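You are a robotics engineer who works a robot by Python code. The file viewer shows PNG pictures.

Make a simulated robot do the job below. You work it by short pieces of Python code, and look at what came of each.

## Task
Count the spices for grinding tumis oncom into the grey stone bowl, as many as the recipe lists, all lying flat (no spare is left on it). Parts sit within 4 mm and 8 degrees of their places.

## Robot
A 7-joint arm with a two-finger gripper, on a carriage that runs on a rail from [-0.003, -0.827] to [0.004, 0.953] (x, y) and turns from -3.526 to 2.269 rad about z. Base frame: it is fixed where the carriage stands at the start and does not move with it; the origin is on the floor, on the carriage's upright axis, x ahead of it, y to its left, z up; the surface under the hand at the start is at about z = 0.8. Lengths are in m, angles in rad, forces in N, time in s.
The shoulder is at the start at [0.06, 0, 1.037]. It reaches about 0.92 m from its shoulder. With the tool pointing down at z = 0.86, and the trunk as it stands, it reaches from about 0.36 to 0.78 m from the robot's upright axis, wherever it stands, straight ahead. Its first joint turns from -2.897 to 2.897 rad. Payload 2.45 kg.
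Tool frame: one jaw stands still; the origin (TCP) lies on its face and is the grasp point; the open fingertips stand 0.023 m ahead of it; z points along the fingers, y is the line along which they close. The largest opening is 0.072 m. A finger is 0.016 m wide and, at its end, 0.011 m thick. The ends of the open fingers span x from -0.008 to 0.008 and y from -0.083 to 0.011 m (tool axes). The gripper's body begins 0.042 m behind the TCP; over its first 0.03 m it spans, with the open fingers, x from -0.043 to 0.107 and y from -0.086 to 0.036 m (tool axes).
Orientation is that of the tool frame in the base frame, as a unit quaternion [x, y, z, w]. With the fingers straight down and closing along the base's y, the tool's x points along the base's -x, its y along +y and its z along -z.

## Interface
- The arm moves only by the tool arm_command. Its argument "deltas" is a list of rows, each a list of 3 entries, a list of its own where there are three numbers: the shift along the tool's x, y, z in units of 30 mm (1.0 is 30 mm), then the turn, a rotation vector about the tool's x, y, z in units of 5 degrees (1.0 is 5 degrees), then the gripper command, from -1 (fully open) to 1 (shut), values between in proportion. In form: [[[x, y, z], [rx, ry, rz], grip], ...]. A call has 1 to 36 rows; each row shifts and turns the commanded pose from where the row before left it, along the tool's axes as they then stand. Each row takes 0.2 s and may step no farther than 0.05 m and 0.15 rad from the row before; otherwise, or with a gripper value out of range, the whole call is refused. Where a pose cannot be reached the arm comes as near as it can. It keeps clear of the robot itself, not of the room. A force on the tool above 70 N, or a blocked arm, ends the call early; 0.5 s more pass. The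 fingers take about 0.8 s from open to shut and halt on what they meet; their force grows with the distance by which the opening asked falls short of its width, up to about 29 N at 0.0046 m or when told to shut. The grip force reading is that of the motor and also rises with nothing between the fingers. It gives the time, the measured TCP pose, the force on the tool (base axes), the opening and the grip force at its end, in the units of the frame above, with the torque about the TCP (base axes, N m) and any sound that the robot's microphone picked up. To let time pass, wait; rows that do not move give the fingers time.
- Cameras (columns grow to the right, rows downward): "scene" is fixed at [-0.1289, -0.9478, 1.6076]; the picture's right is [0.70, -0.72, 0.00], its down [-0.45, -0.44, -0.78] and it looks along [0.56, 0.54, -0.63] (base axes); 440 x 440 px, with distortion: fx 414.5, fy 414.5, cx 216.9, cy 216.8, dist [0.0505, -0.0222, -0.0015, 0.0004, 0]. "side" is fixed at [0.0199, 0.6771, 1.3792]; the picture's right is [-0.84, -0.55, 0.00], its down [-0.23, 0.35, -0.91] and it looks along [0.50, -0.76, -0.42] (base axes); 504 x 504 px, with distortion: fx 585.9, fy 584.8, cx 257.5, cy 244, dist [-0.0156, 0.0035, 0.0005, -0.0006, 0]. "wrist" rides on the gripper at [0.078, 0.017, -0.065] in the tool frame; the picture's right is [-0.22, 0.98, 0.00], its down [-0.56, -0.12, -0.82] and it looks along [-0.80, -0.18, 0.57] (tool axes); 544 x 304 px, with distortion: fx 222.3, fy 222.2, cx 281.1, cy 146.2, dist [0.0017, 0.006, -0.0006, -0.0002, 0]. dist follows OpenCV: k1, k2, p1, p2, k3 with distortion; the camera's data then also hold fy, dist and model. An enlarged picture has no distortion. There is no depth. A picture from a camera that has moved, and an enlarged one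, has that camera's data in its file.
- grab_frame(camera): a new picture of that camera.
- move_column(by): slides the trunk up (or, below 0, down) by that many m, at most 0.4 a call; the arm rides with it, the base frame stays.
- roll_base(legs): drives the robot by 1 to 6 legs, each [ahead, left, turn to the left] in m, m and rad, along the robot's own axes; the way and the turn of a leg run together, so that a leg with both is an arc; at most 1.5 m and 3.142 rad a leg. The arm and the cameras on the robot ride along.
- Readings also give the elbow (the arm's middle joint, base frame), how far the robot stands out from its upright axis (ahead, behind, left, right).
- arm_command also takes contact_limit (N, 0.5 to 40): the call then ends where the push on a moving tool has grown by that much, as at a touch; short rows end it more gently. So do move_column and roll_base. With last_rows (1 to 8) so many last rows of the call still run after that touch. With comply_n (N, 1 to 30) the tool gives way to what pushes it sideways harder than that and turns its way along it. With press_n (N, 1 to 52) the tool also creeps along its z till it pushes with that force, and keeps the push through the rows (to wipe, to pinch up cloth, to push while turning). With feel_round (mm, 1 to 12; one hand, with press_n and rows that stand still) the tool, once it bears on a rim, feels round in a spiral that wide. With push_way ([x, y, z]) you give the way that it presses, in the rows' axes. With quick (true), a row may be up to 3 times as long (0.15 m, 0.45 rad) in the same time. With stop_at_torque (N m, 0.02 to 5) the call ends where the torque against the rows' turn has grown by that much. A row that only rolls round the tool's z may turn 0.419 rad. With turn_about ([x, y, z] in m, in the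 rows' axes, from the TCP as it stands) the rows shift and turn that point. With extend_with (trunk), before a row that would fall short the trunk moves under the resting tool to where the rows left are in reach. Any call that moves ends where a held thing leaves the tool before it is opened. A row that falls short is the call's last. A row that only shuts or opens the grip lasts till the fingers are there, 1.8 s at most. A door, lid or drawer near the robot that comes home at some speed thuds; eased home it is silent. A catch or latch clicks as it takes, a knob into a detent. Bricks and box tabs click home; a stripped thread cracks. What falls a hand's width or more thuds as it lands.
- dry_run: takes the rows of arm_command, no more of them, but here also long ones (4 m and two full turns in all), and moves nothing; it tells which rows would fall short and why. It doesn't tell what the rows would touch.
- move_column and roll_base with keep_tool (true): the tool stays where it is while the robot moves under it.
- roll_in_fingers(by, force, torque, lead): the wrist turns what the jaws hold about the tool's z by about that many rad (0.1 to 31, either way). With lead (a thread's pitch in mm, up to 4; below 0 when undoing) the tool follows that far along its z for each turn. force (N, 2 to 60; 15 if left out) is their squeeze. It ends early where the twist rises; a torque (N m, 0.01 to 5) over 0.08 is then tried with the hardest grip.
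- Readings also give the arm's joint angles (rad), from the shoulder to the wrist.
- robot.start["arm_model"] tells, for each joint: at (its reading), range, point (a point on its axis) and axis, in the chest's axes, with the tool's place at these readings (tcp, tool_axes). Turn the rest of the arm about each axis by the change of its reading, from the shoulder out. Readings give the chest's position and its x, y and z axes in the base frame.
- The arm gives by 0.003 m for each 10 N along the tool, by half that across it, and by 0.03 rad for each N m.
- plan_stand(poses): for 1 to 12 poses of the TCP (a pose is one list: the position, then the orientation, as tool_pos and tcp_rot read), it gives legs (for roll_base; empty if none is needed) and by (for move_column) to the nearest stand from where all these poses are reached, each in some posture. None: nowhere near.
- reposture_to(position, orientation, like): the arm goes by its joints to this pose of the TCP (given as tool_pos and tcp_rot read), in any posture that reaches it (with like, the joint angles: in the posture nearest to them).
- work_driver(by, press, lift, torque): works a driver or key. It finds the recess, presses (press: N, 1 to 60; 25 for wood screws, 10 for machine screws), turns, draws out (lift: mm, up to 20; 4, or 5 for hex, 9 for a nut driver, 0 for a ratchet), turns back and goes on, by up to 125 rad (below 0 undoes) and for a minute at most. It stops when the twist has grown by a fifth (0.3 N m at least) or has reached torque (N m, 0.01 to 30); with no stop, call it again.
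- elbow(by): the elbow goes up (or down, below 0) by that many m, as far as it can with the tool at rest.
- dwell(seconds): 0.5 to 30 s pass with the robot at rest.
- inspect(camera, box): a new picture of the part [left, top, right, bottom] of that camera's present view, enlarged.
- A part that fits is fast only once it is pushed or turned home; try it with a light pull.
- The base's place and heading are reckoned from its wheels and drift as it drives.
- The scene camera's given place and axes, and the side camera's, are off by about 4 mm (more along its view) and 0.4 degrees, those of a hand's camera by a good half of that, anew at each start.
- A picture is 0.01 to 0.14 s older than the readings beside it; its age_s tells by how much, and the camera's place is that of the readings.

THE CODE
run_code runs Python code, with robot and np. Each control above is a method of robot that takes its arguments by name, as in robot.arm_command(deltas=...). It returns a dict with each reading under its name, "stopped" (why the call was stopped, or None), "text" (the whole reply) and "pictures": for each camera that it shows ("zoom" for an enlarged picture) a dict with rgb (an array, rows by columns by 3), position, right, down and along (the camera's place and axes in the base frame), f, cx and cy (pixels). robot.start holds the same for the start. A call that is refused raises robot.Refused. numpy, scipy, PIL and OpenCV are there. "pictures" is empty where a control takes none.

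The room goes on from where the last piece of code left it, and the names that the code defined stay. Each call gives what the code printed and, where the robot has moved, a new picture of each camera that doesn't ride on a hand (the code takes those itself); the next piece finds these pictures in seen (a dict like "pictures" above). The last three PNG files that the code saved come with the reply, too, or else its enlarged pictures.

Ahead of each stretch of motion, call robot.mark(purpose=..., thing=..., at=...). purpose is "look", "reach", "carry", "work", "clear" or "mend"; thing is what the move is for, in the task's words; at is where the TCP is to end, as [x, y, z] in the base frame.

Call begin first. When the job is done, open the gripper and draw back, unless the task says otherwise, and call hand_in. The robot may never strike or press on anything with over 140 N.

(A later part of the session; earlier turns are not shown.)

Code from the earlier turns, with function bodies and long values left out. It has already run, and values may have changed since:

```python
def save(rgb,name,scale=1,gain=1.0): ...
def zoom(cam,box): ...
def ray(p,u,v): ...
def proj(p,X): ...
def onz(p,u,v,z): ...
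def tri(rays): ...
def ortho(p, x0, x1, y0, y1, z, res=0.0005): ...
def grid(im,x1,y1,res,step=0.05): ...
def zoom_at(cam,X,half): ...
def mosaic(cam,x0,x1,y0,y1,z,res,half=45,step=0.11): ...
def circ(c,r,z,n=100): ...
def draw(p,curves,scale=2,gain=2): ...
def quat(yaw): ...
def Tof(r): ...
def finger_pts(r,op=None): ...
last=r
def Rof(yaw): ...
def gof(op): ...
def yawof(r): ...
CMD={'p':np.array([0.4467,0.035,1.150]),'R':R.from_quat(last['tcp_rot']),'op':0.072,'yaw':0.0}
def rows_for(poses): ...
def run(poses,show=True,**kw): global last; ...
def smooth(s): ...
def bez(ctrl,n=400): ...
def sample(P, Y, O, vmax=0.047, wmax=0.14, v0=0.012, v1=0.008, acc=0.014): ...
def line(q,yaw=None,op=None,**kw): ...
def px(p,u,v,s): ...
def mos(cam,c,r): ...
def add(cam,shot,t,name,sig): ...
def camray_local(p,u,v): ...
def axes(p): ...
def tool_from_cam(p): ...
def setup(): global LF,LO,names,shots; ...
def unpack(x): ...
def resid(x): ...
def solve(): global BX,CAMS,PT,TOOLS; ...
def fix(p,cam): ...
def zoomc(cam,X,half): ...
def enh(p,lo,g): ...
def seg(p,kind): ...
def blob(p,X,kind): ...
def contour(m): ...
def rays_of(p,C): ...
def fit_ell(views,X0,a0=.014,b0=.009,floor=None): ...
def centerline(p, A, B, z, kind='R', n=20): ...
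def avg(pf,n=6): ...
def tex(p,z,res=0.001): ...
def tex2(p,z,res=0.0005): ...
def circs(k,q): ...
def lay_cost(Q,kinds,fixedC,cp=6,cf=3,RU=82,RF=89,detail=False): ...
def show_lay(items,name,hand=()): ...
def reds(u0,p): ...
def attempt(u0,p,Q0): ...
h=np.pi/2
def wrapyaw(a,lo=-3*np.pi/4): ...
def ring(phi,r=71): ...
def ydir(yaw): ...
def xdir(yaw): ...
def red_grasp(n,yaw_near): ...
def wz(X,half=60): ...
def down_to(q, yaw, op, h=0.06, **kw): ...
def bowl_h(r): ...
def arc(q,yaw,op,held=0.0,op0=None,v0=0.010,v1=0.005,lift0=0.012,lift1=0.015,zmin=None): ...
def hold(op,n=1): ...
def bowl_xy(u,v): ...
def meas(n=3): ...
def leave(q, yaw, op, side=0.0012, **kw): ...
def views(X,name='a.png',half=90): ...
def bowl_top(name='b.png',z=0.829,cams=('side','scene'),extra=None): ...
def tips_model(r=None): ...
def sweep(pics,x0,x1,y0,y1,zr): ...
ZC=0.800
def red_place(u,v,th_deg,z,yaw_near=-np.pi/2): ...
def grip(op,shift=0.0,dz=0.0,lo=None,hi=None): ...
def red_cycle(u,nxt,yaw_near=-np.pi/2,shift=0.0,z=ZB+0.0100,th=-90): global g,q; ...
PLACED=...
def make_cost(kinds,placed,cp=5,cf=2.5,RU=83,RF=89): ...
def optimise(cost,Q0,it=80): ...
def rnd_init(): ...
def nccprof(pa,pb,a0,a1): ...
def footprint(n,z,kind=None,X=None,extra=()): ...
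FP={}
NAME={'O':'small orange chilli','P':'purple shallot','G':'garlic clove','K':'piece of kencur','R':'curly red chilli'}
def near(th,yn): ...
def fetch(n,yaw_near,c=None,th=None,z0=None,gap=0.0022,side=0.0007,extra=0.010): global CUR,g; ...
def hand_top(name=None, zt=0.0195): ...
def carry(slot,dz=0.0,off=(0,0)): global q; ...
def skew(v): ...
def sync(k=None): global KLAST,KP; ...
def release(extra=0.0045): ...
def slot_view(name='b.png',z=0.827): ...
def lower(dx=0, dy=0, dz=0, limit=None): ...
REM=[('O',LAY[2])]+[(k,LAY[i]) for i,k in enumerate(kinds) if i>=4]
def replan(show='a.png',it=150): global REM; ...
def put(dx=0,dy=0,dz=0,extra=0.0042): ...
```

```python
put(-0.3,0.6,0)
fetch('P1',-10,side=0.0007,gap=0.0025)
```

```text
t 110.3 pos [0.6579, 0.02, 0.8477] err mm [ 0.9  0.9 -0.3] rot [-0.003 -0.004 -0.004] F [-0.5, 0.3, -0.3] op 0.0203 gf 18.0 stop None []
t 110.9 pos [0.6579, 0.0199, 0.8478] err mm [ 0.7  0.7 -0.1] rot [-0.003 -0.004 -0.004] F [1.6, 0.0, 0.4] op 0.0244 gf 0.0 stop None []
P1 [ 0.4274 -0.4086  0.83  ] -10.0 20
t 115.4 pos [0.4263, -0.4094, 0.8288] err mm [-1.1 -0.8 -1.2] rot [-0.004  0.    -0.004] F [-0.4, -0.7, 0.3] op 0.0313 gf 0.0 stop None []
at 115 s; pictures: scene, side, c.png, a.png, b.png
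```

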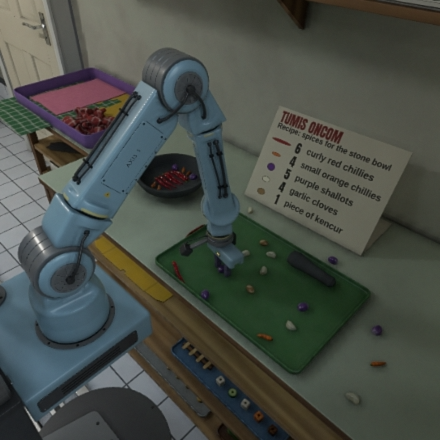

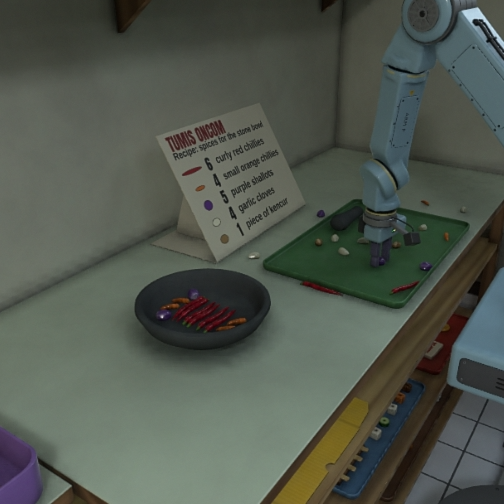

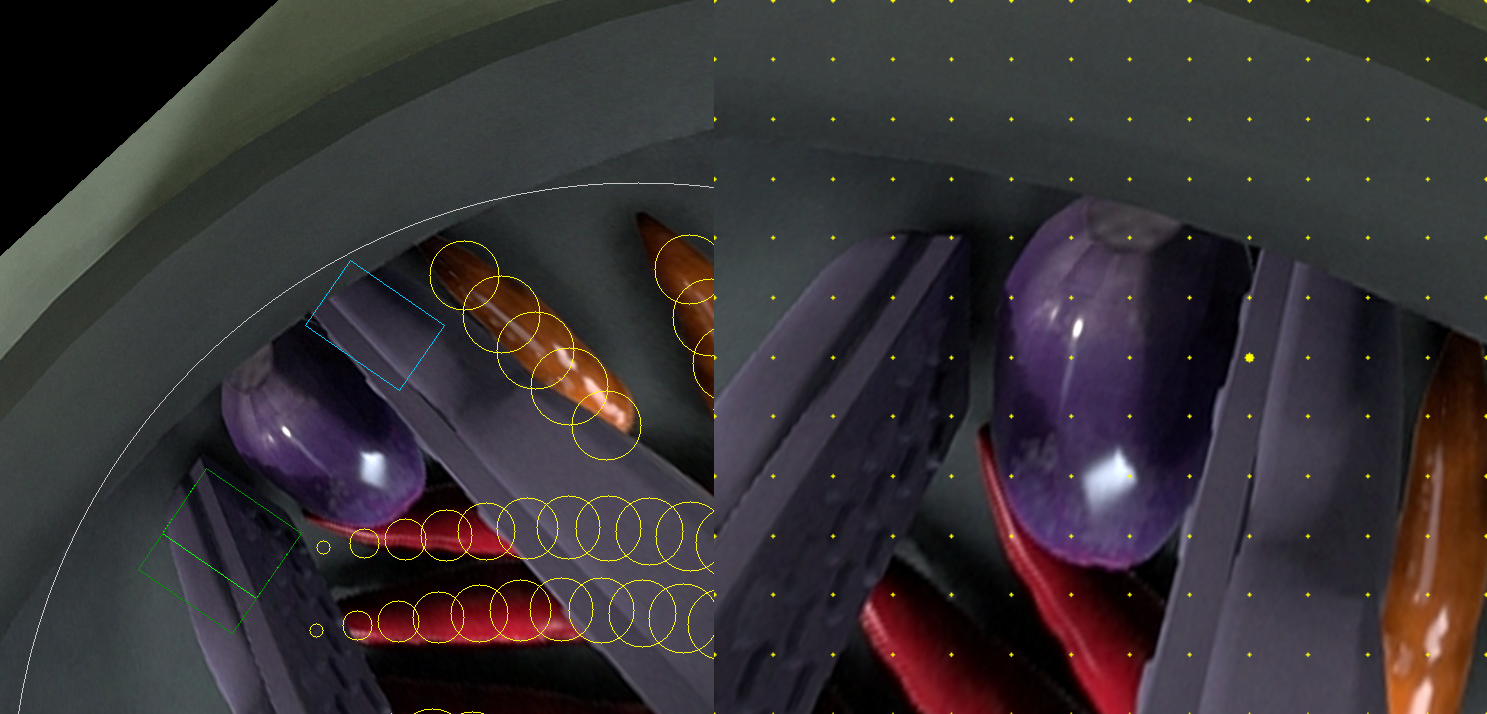

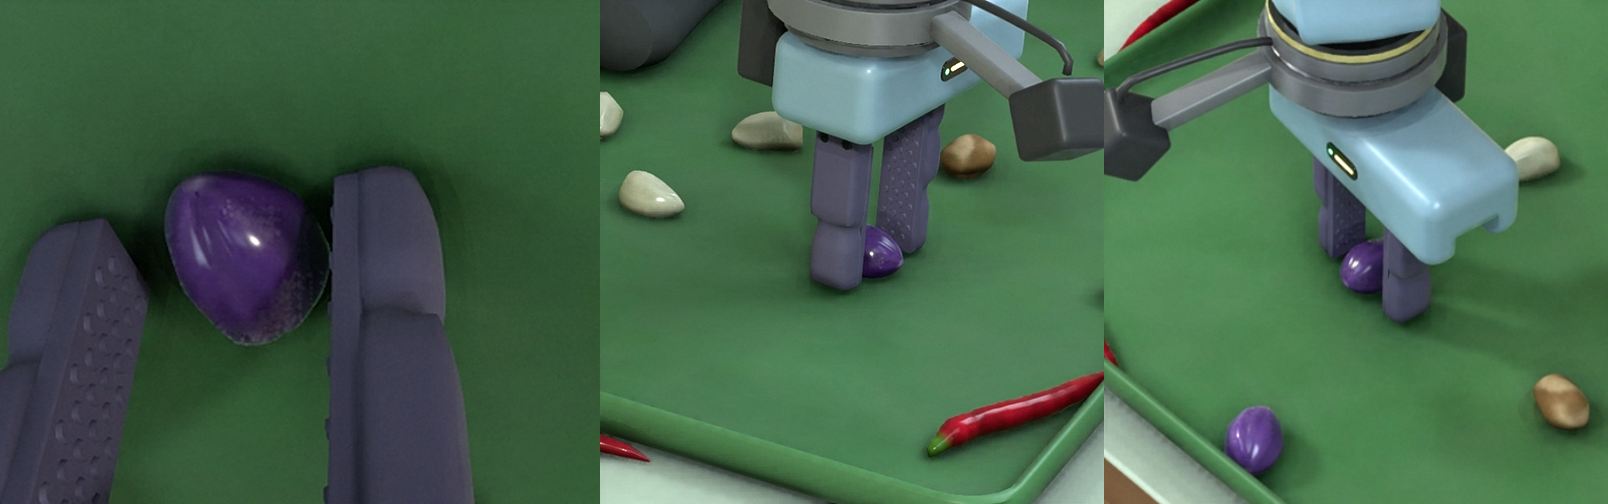

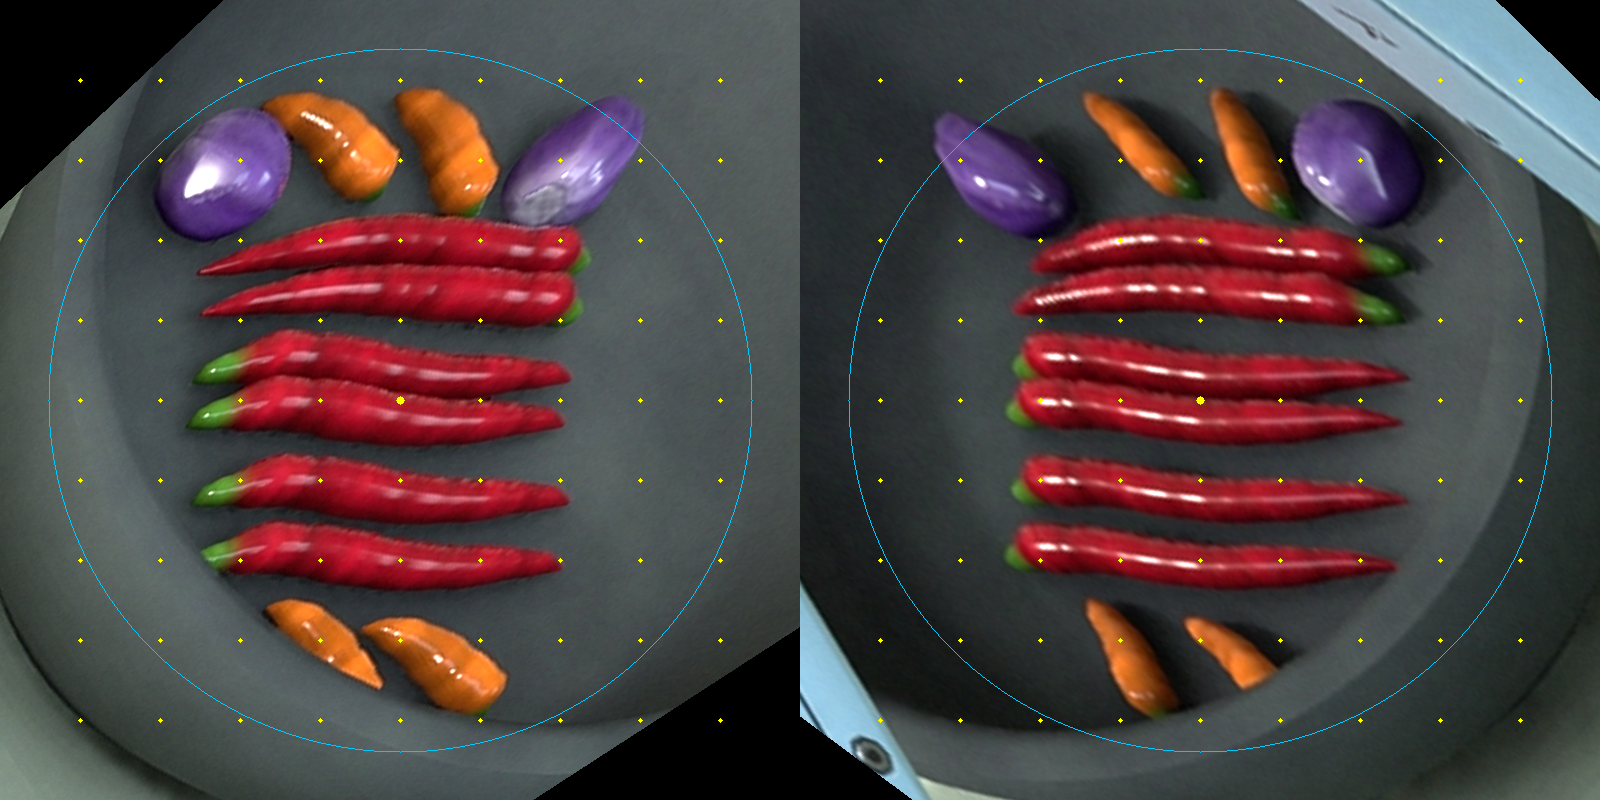

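```python
PLACED[10]=('P',np.array([56.5,-40.5,np.radians(-43)])); PLACED[11]=('P',np.array([54.5,46.5,np.radians(-126)]))
robot.mark(purpose='reach',thing=NAME['P'],at=list(map(float,CMD['p'])))
grip(0.0182,-0.0006,0.0004); sync()
replan(None)
carry(REM[0][1],dz=0.013); slot_view()
```

```text
t 116.3 pos [0.4266, -0.409, 0.829] err mm [-0.3  0.4 -0.6] rot [-0.004  0.    -0.004] F [1.1, -0.3, 0.3] op 0.0209 gf 16.3 stop None []
47.6
[[ 4.8  4.   7.8  4.4  3.7  4.   1.1  4.9]
 [ 2.5  7.7  8.7  1.8  1.5  1.9  1.8  2.4]
 [83.1 83.4 83.8 80.7 86.7 83.8 85.8 76.1]
 [81.  89.1 88.4 89.9 86.  89.1 90.  89.1]]
[[  22.  -33.    4.   31.  -56.  -29.  -59.   -6.]
 [ -66.  -62.   70.   62.   46.   64.  -42.  -65.]
 [ -69.  -92. -116.  -55.  -49.  -94.   11.  -33.]]
t 119.3 pos [0.627, -0.0805, 0.8636] err mm [0.8 2.3 2.6] rot [0.004 0.002 0.004] F [-0.2, 1.3, 0.9] op 0.0209 gf 16.6 stop None []
(array([1. , 2.3, 2.4]), array([ 0.3,  1. ,  1.2,  0.9, -0.2,  0.6]))
at 119 s; pictures: scene, side, c.png, b.png
```

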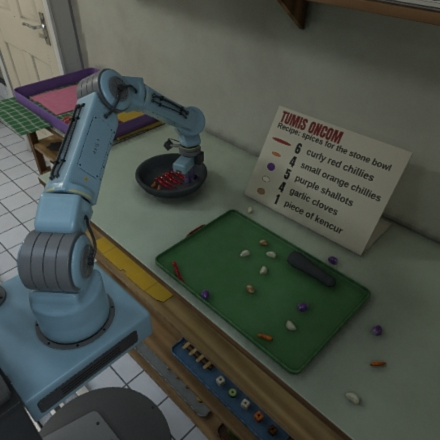

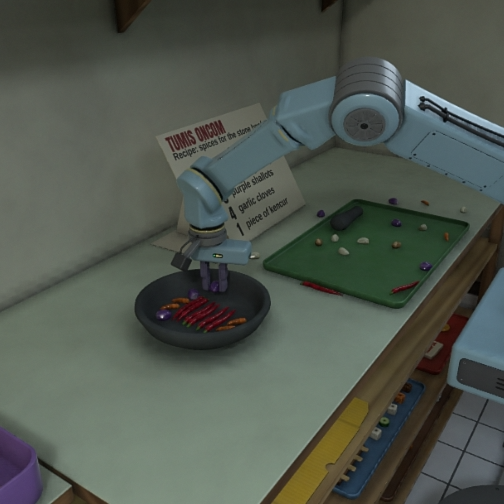

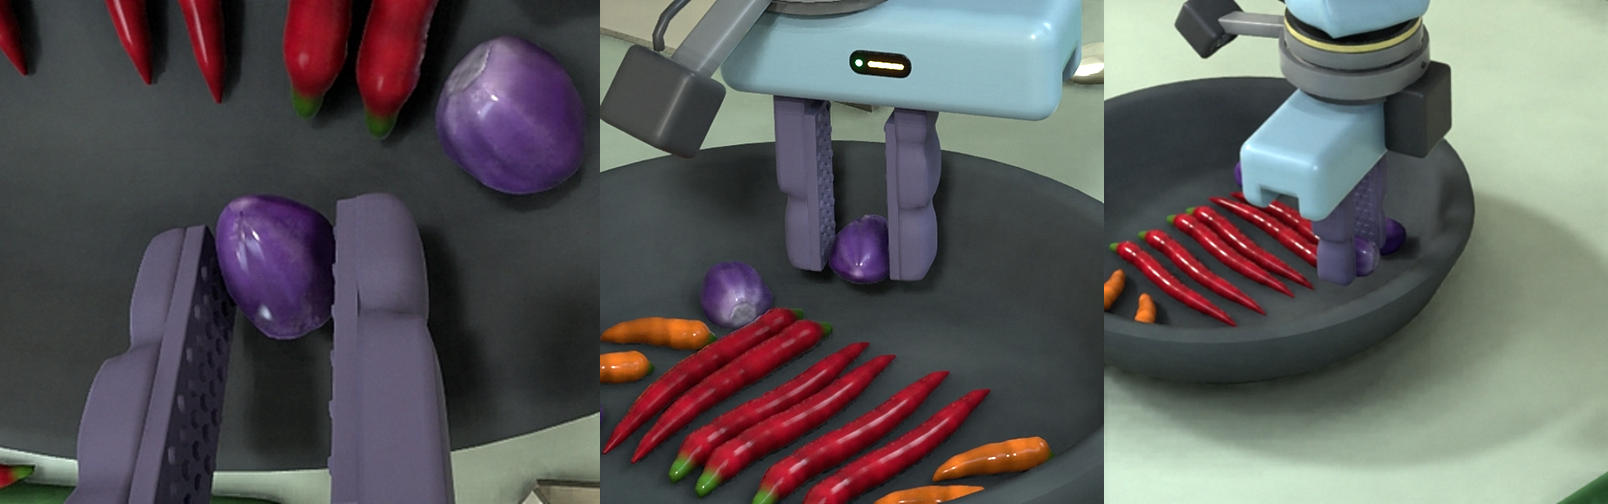

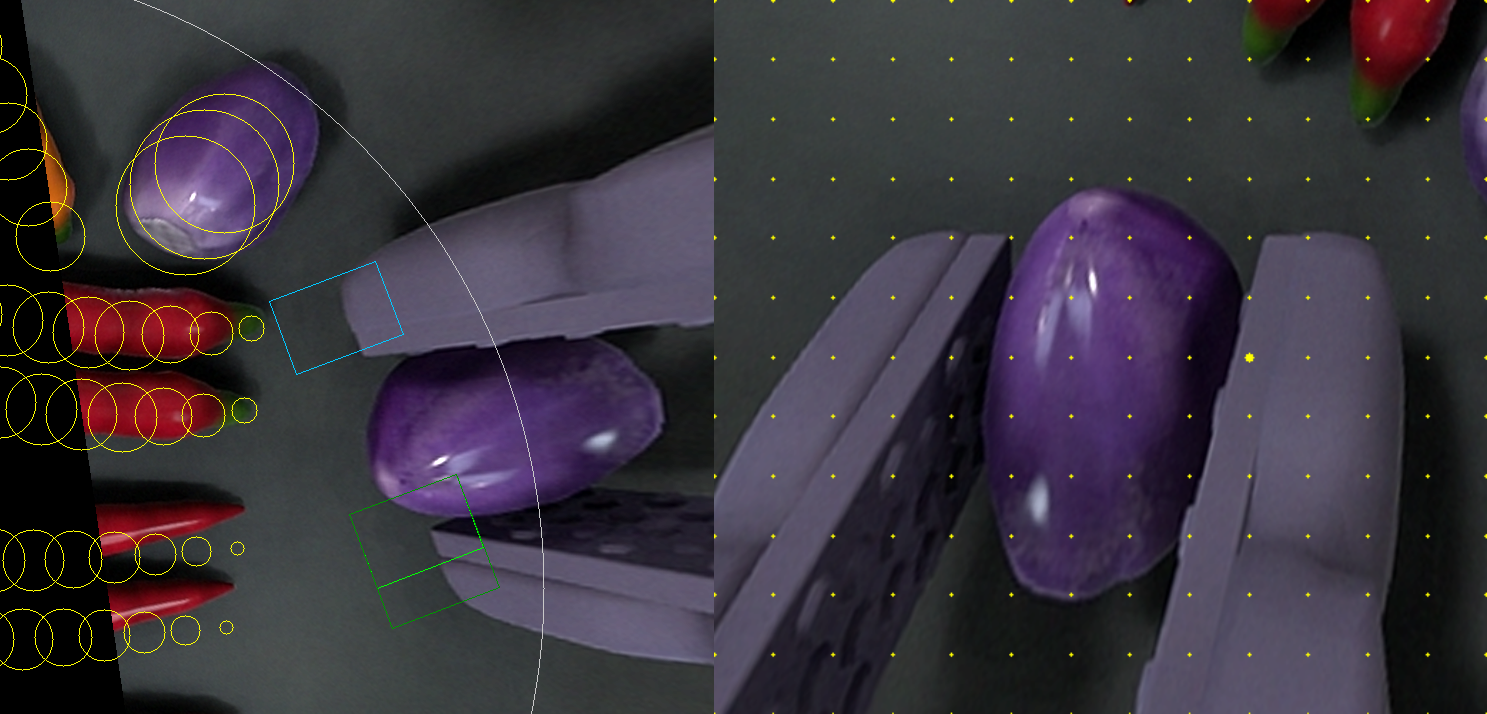

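```python
_=bowl_top('a.png',z=0.827,extra=PLACED)
```

```text
at 119 s; pictures: a.png
```

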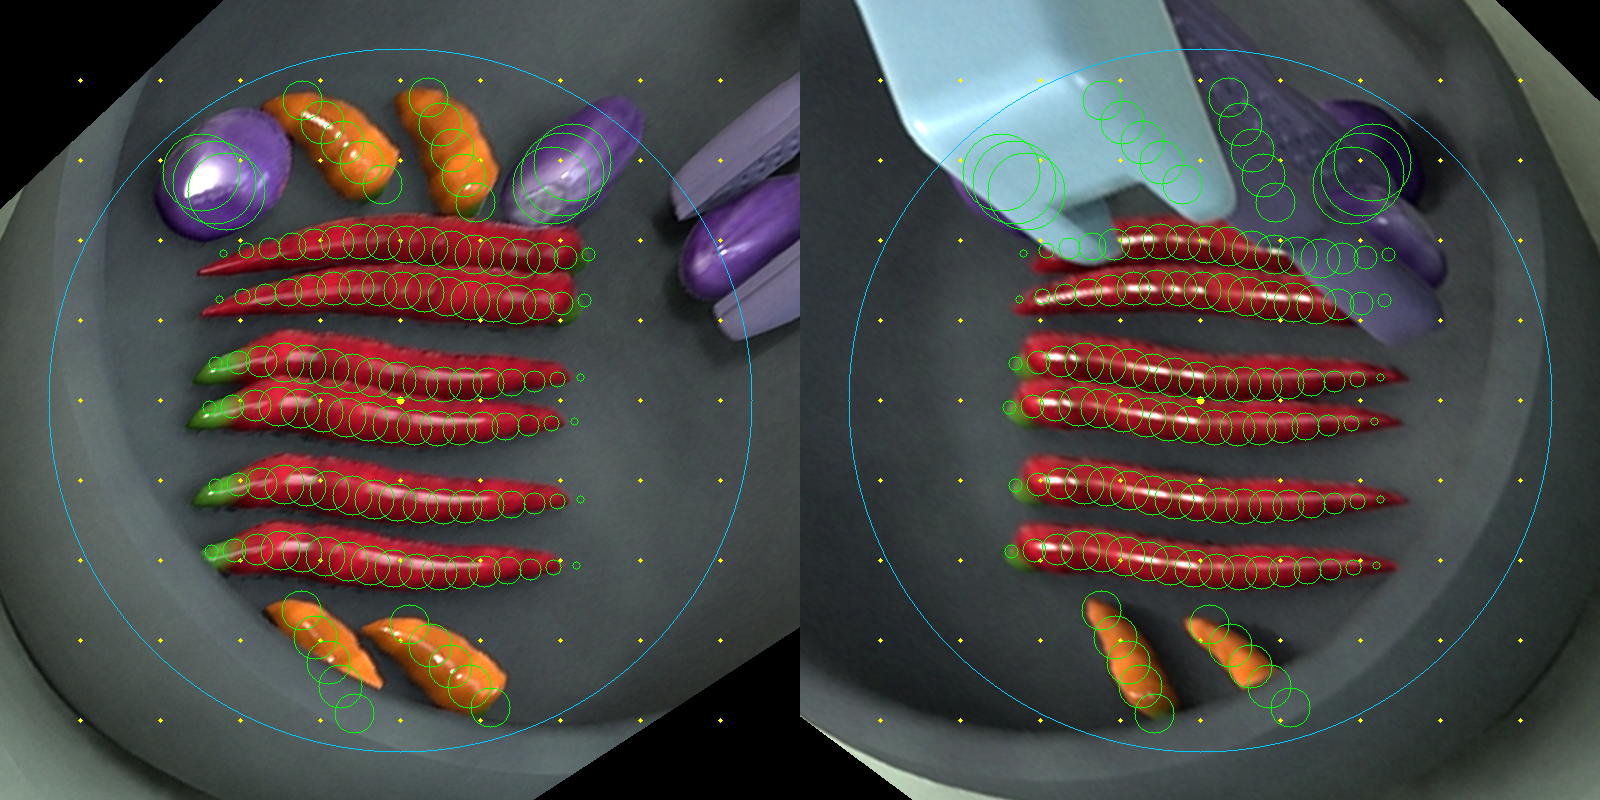

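```python
for i in (2,3,4,5): PLACED[i][1][2]=-h+np.radians(0.3); PLACED[i][1][0]+=1.2
put(0,-0.7,-0.3)
fetch('P3',-21,side=0.0007,gap=0.0025)
```

```text
t 120.3 pos [0.6259, -0.0853, 0.8479] err mm [-0.3 -1.8  0.2] rot [ 0.004 -0.001 -0.003] F [0.6, -0.3, -0.8] op 0.0209 gf 16.0 stop None []
t 120.9 pos [0.6258, -0.0853, 0.8478] err mm [-0.4 -1.7  0. ] rot [ 0.004 -0.001 -0.003] F [0.3, 0.0, 0.5] op 0.0249 gf 0.1 stop None []
P3 [ 0.4766 -0.6334  0.83  ] -21.0 18
t 125.0 pos [0.4762, -0.6356, 0.831] err mm [-0.4 -2.2  1. ] rot [ 0.002  0.002 -0.002] F [0.5, 1.0, 0.3] op 0.0307 gf 0.1 stop None []
at 125 s; pictures: scene, side, c.png, a.png, b.png
```

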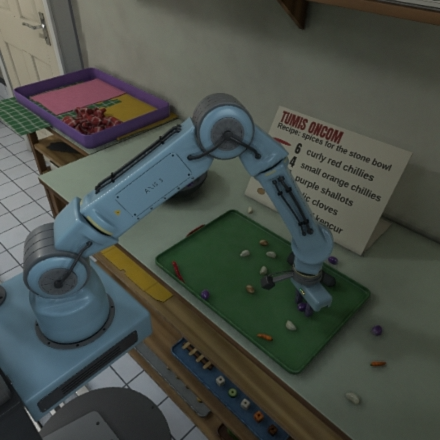

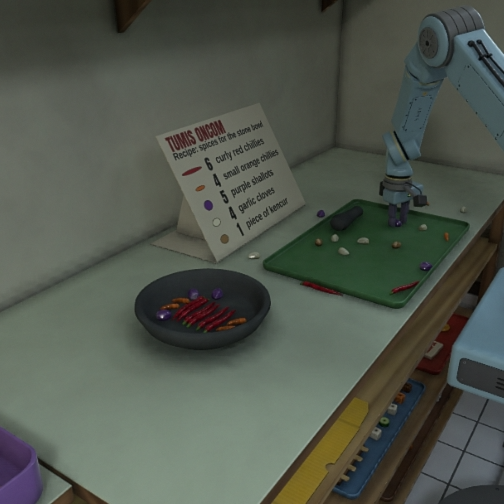

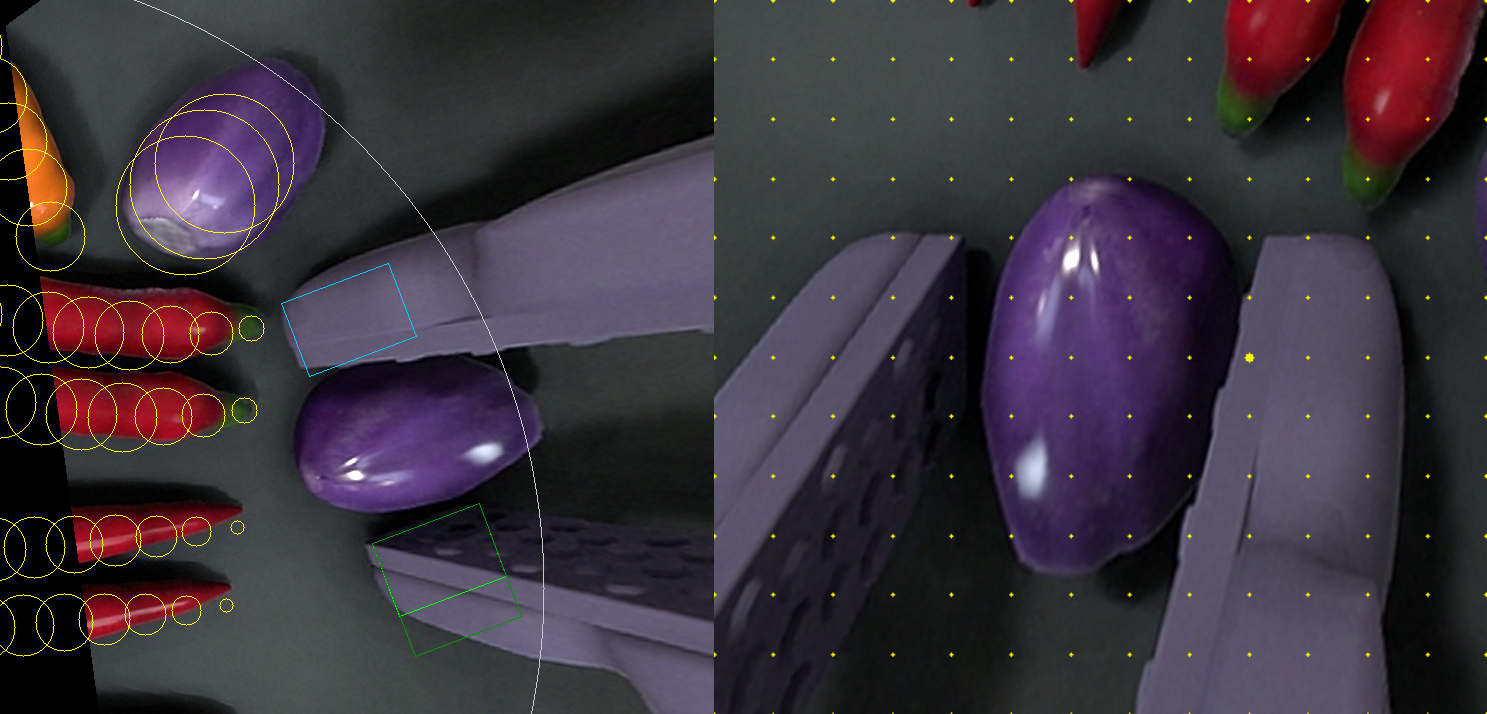

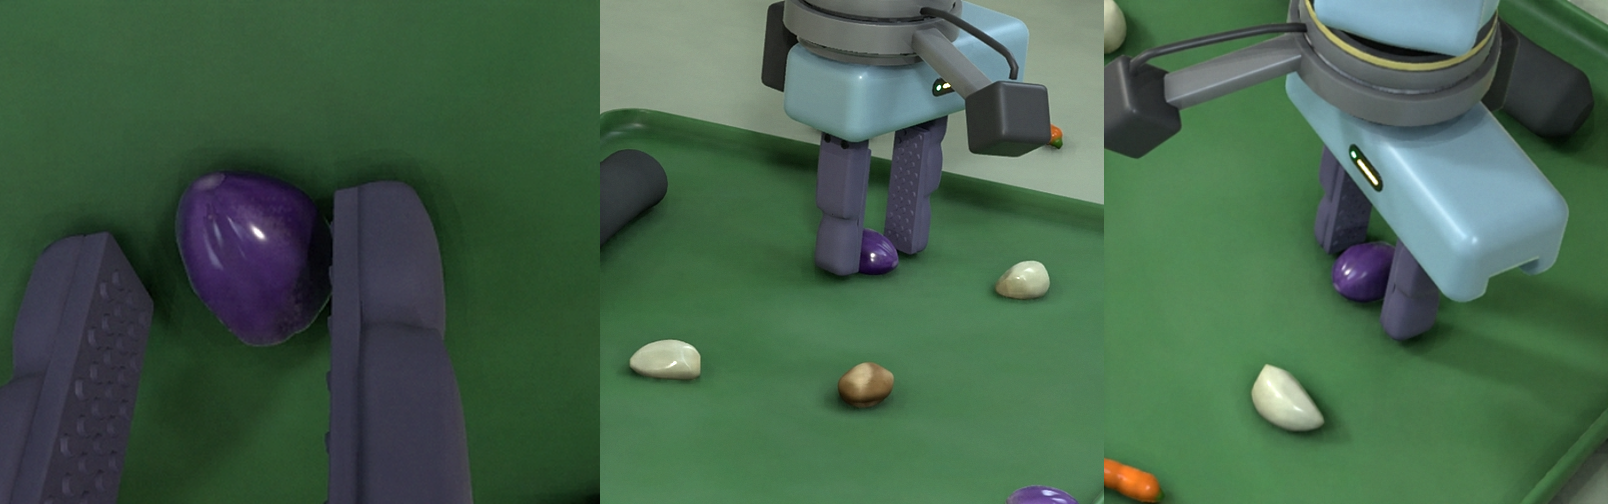

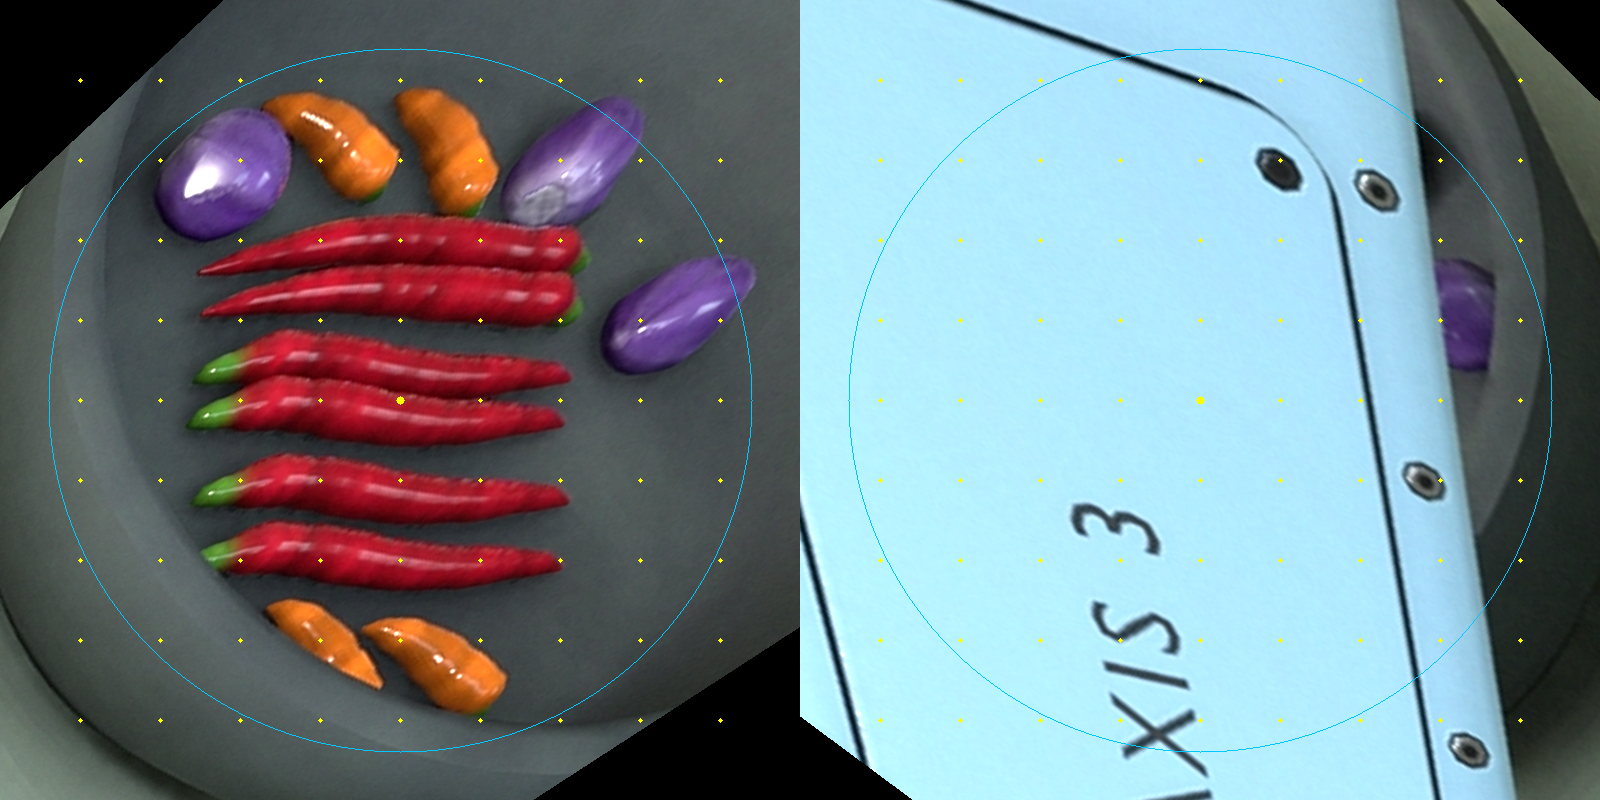

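```python
PLACED[12]=('P',np.array([20.5,-67.5,np.radians(-72)]))
robot.mark(purpose='reach',thing=NAME['P'],at=list(map(float,CMD['p'])))
grip(0.0182,0,-0.0006); sync()
replan('a.png')
carry(REM[0][1],dz=0.010); slot_view()
```

```text
t 125.9 pos [0.4784, -0.6349, 0.8298] err mm [ 1.8 -0.8  0.2] rot [ 0.002  0.002 -0.002] F [-0.6, 1.2, 0.6] op 0.0205 gf 16.4 stop None []
37.5
[[ 4.   7.7  4.5  3.5  4.1  2.7  4.2]
 [ 7.1  9.1  1.8  1.4  1.9  1.9  1.3]
 [83.4 83.7 80.4 86.9 83.8 84.8 75.7]
 [86.6 87.8 89.7 86.1 89.2 89.5 87.9]]
[[ -33.    4.   31.  -57.  -29.  -58.   -6.]
 [ -62.   70.   62.   46.   64.  -42.  -65.]
 [-100. -114.  -54.  -48.  -94.   10.  -40.]]
t 129.7 pos [0.5722, -0.0843, 0.8565] err mm [ 0.4  0.1 -1.5] rot [-0.002 -0.004  0.005] F [0.9, -0.7, 0.4] op 0.0205 gf 16.4 stop None []
(array([ 0.1,  0.7, -1.2]), array([-0. ,  0.3, -0.7, -0.8, -0.4,  0.3]))
at 130 s; pictures: scene, side, a.png, c.png, b.png
```

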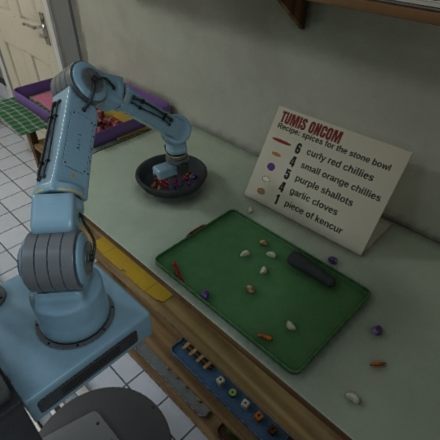

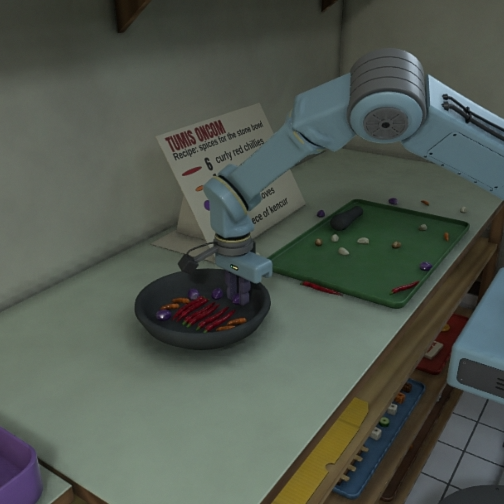

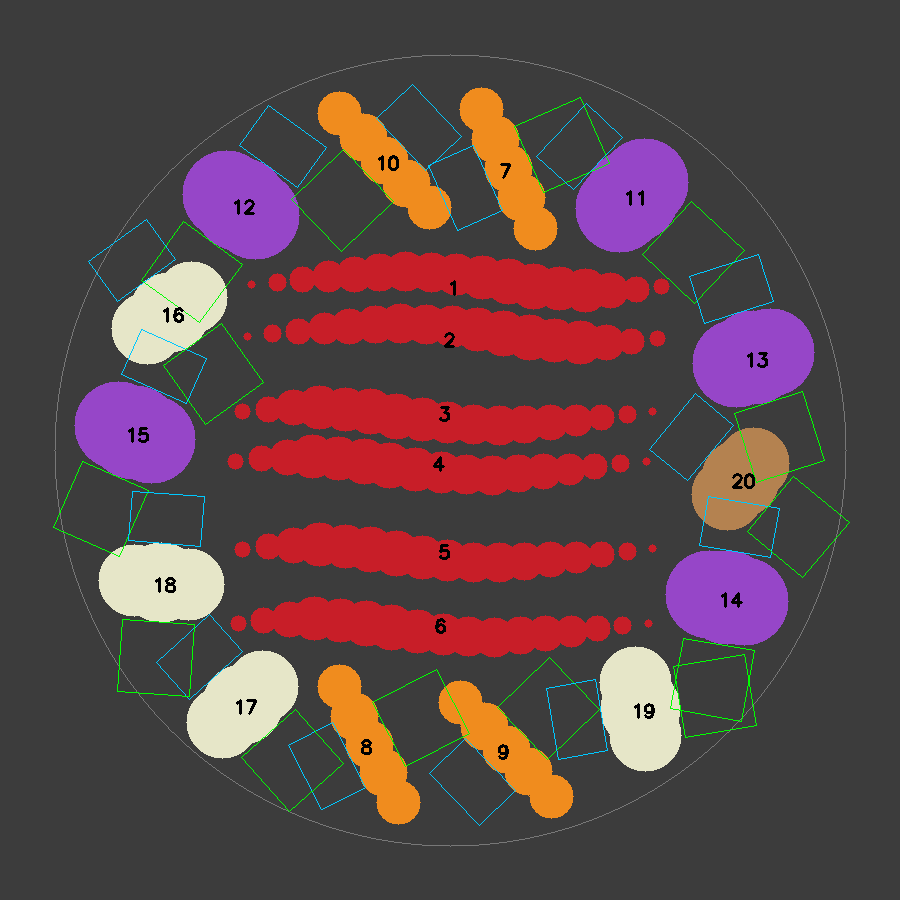

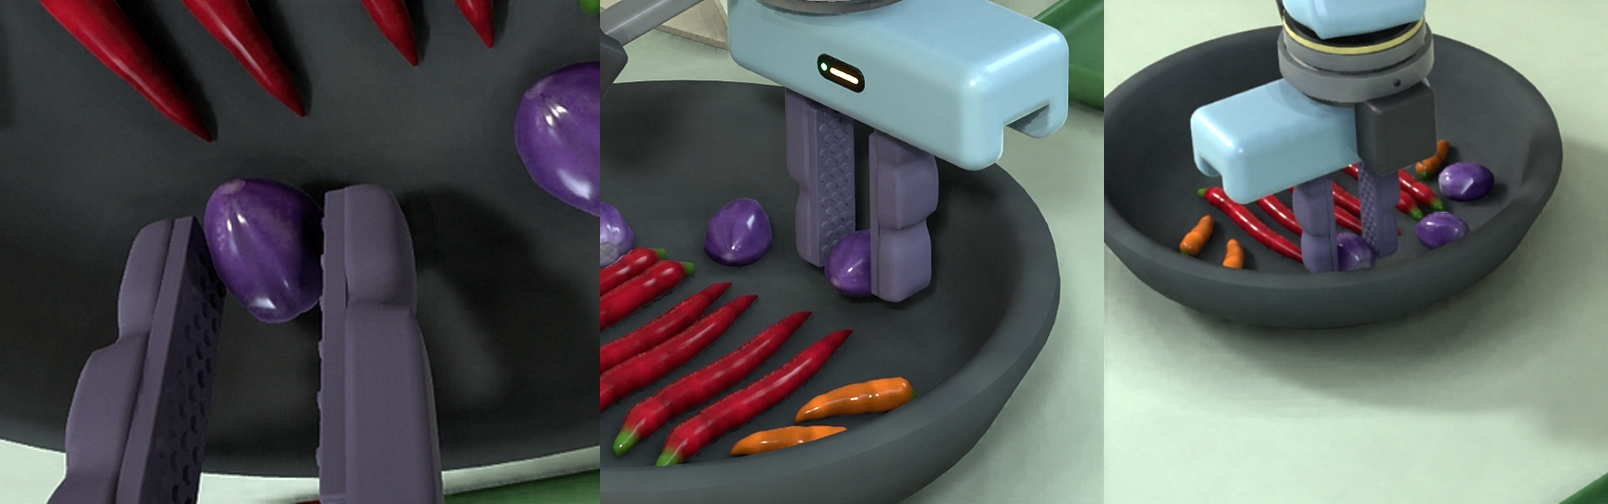

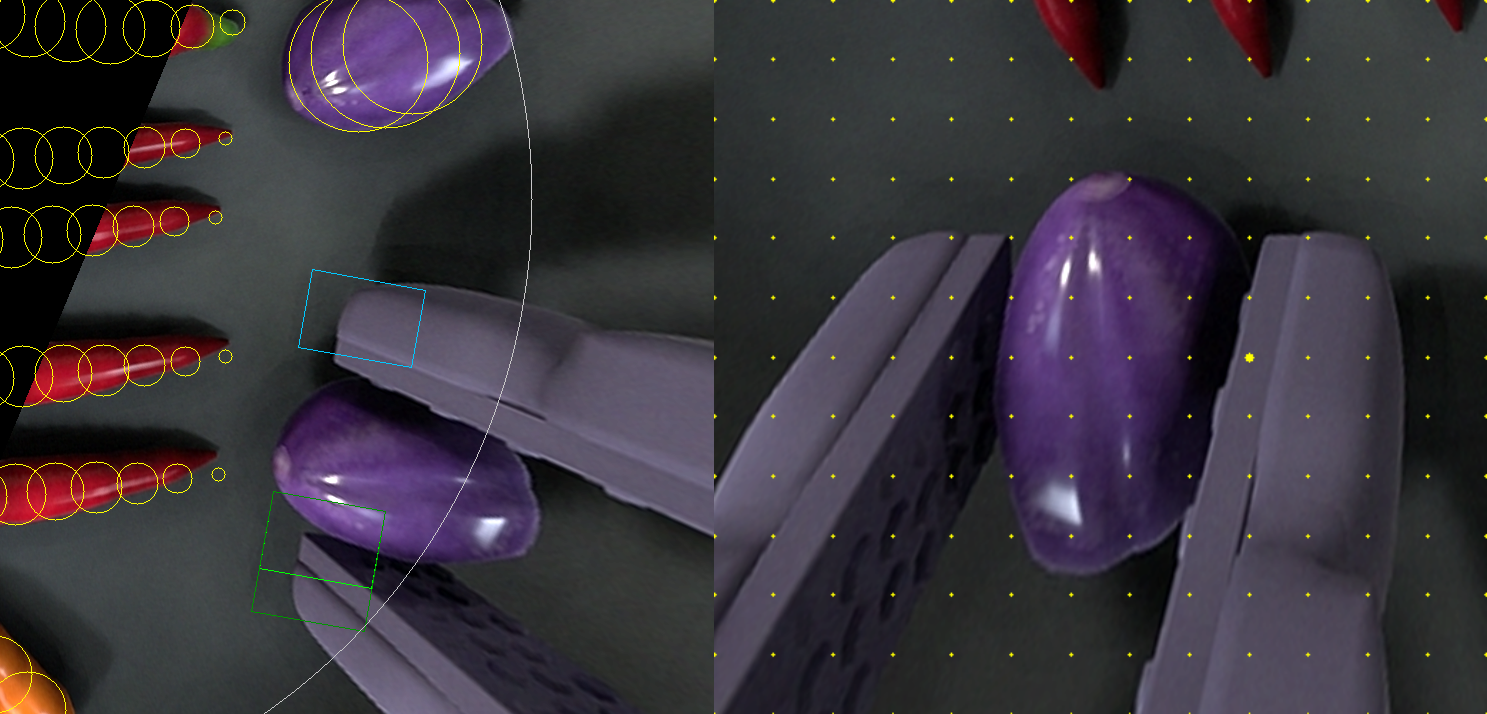

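```python
put(0,-0.5,0)
n='P5'; yaw=FP[n]['th']; g=np.r_[FP[n]['c'],ZC+0.025]+ydir(yaw)*0.013
print([(round(p[0][1],2),round(p[0][2]-.023,3)) for p in leave(g,yaw,0.031,v1=.004)])
ps=leave(g,yaw,0.031,v1=.004); assert all(p[0][2]-.023>0.862 for p in ps if -0.69<p[0][1]<-0.48)
fetch('P5',-3,z0=ZC,side=0.0007,gap=0.0027)
```

```text
t 130.6 pos [0.5713, -0.085, 0.8488] err mm [-0.5 -0.1  0.8] rot [-0.002 -0.004  0.005] F [0.5, -0.2, -0.8] op 0.0205 gf 16.4 stop None []
t 131.4 pos [0.5712, -0.085, 0.8489] err mm [-0.5 -0.1  0.8] rot [ 0.006  0.002 -0.003] F [0.6, -0.3, 1.1] op 0.0247 gf 0.1 stop None []
[(np.float64(-0.09), np.float64(0.827)), (np.float64(-0.09), np.float64(0.843)), (np.float64(-0.1), np.float64(0.868)), (np.float64(-0.14), np.float64(0.886)), (np.float64(-0.18), np.float64(0.897)), (np.float64(-0.23), np.float64(0.904)), (np.float64(-0.27), np.float64(0.909)), (np.float64(-0.32), np.float64(0.912)), (np.float64(-0.36), np.float64(0.915)), (np.float64(-0.41), np.float64(0.916)), (np.float64(-0.46), np.float64(0.916)), (np.float64(-0.5), np.float64(0.915)), (np.float64(-0.55), np.float64(0.914)), (np.float64(-0.59), np.float64(0.911)), (np.float64(-0.64), np.float64(0.906)), (np.float64(-0.68), np.float64(0.899)), (np.float64(-0.73), np.float64(0.888)), (np.float64(-0.77), np.float64(0.867)), (np.float64(-0.79), np.float64(0.837)), (np.float64(-0.79), np.float64(0.813)), (np.float64(-0.79), np.float64(0.802))]
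P5 [ 0.5416 -0.7887  0.825 ] -3.0 21
t 136.0 pos [0.5398, -0.7899, 0.8262] err mm [-1.8 -1.2  1.2] rot [-0.    -0.002  0.   ] F [0.5, 1.0, -0.2] op 0.0309 gf 0.0 stop None []
at 136 s; pictures: scene, side, c.png, a.png, b.png
```

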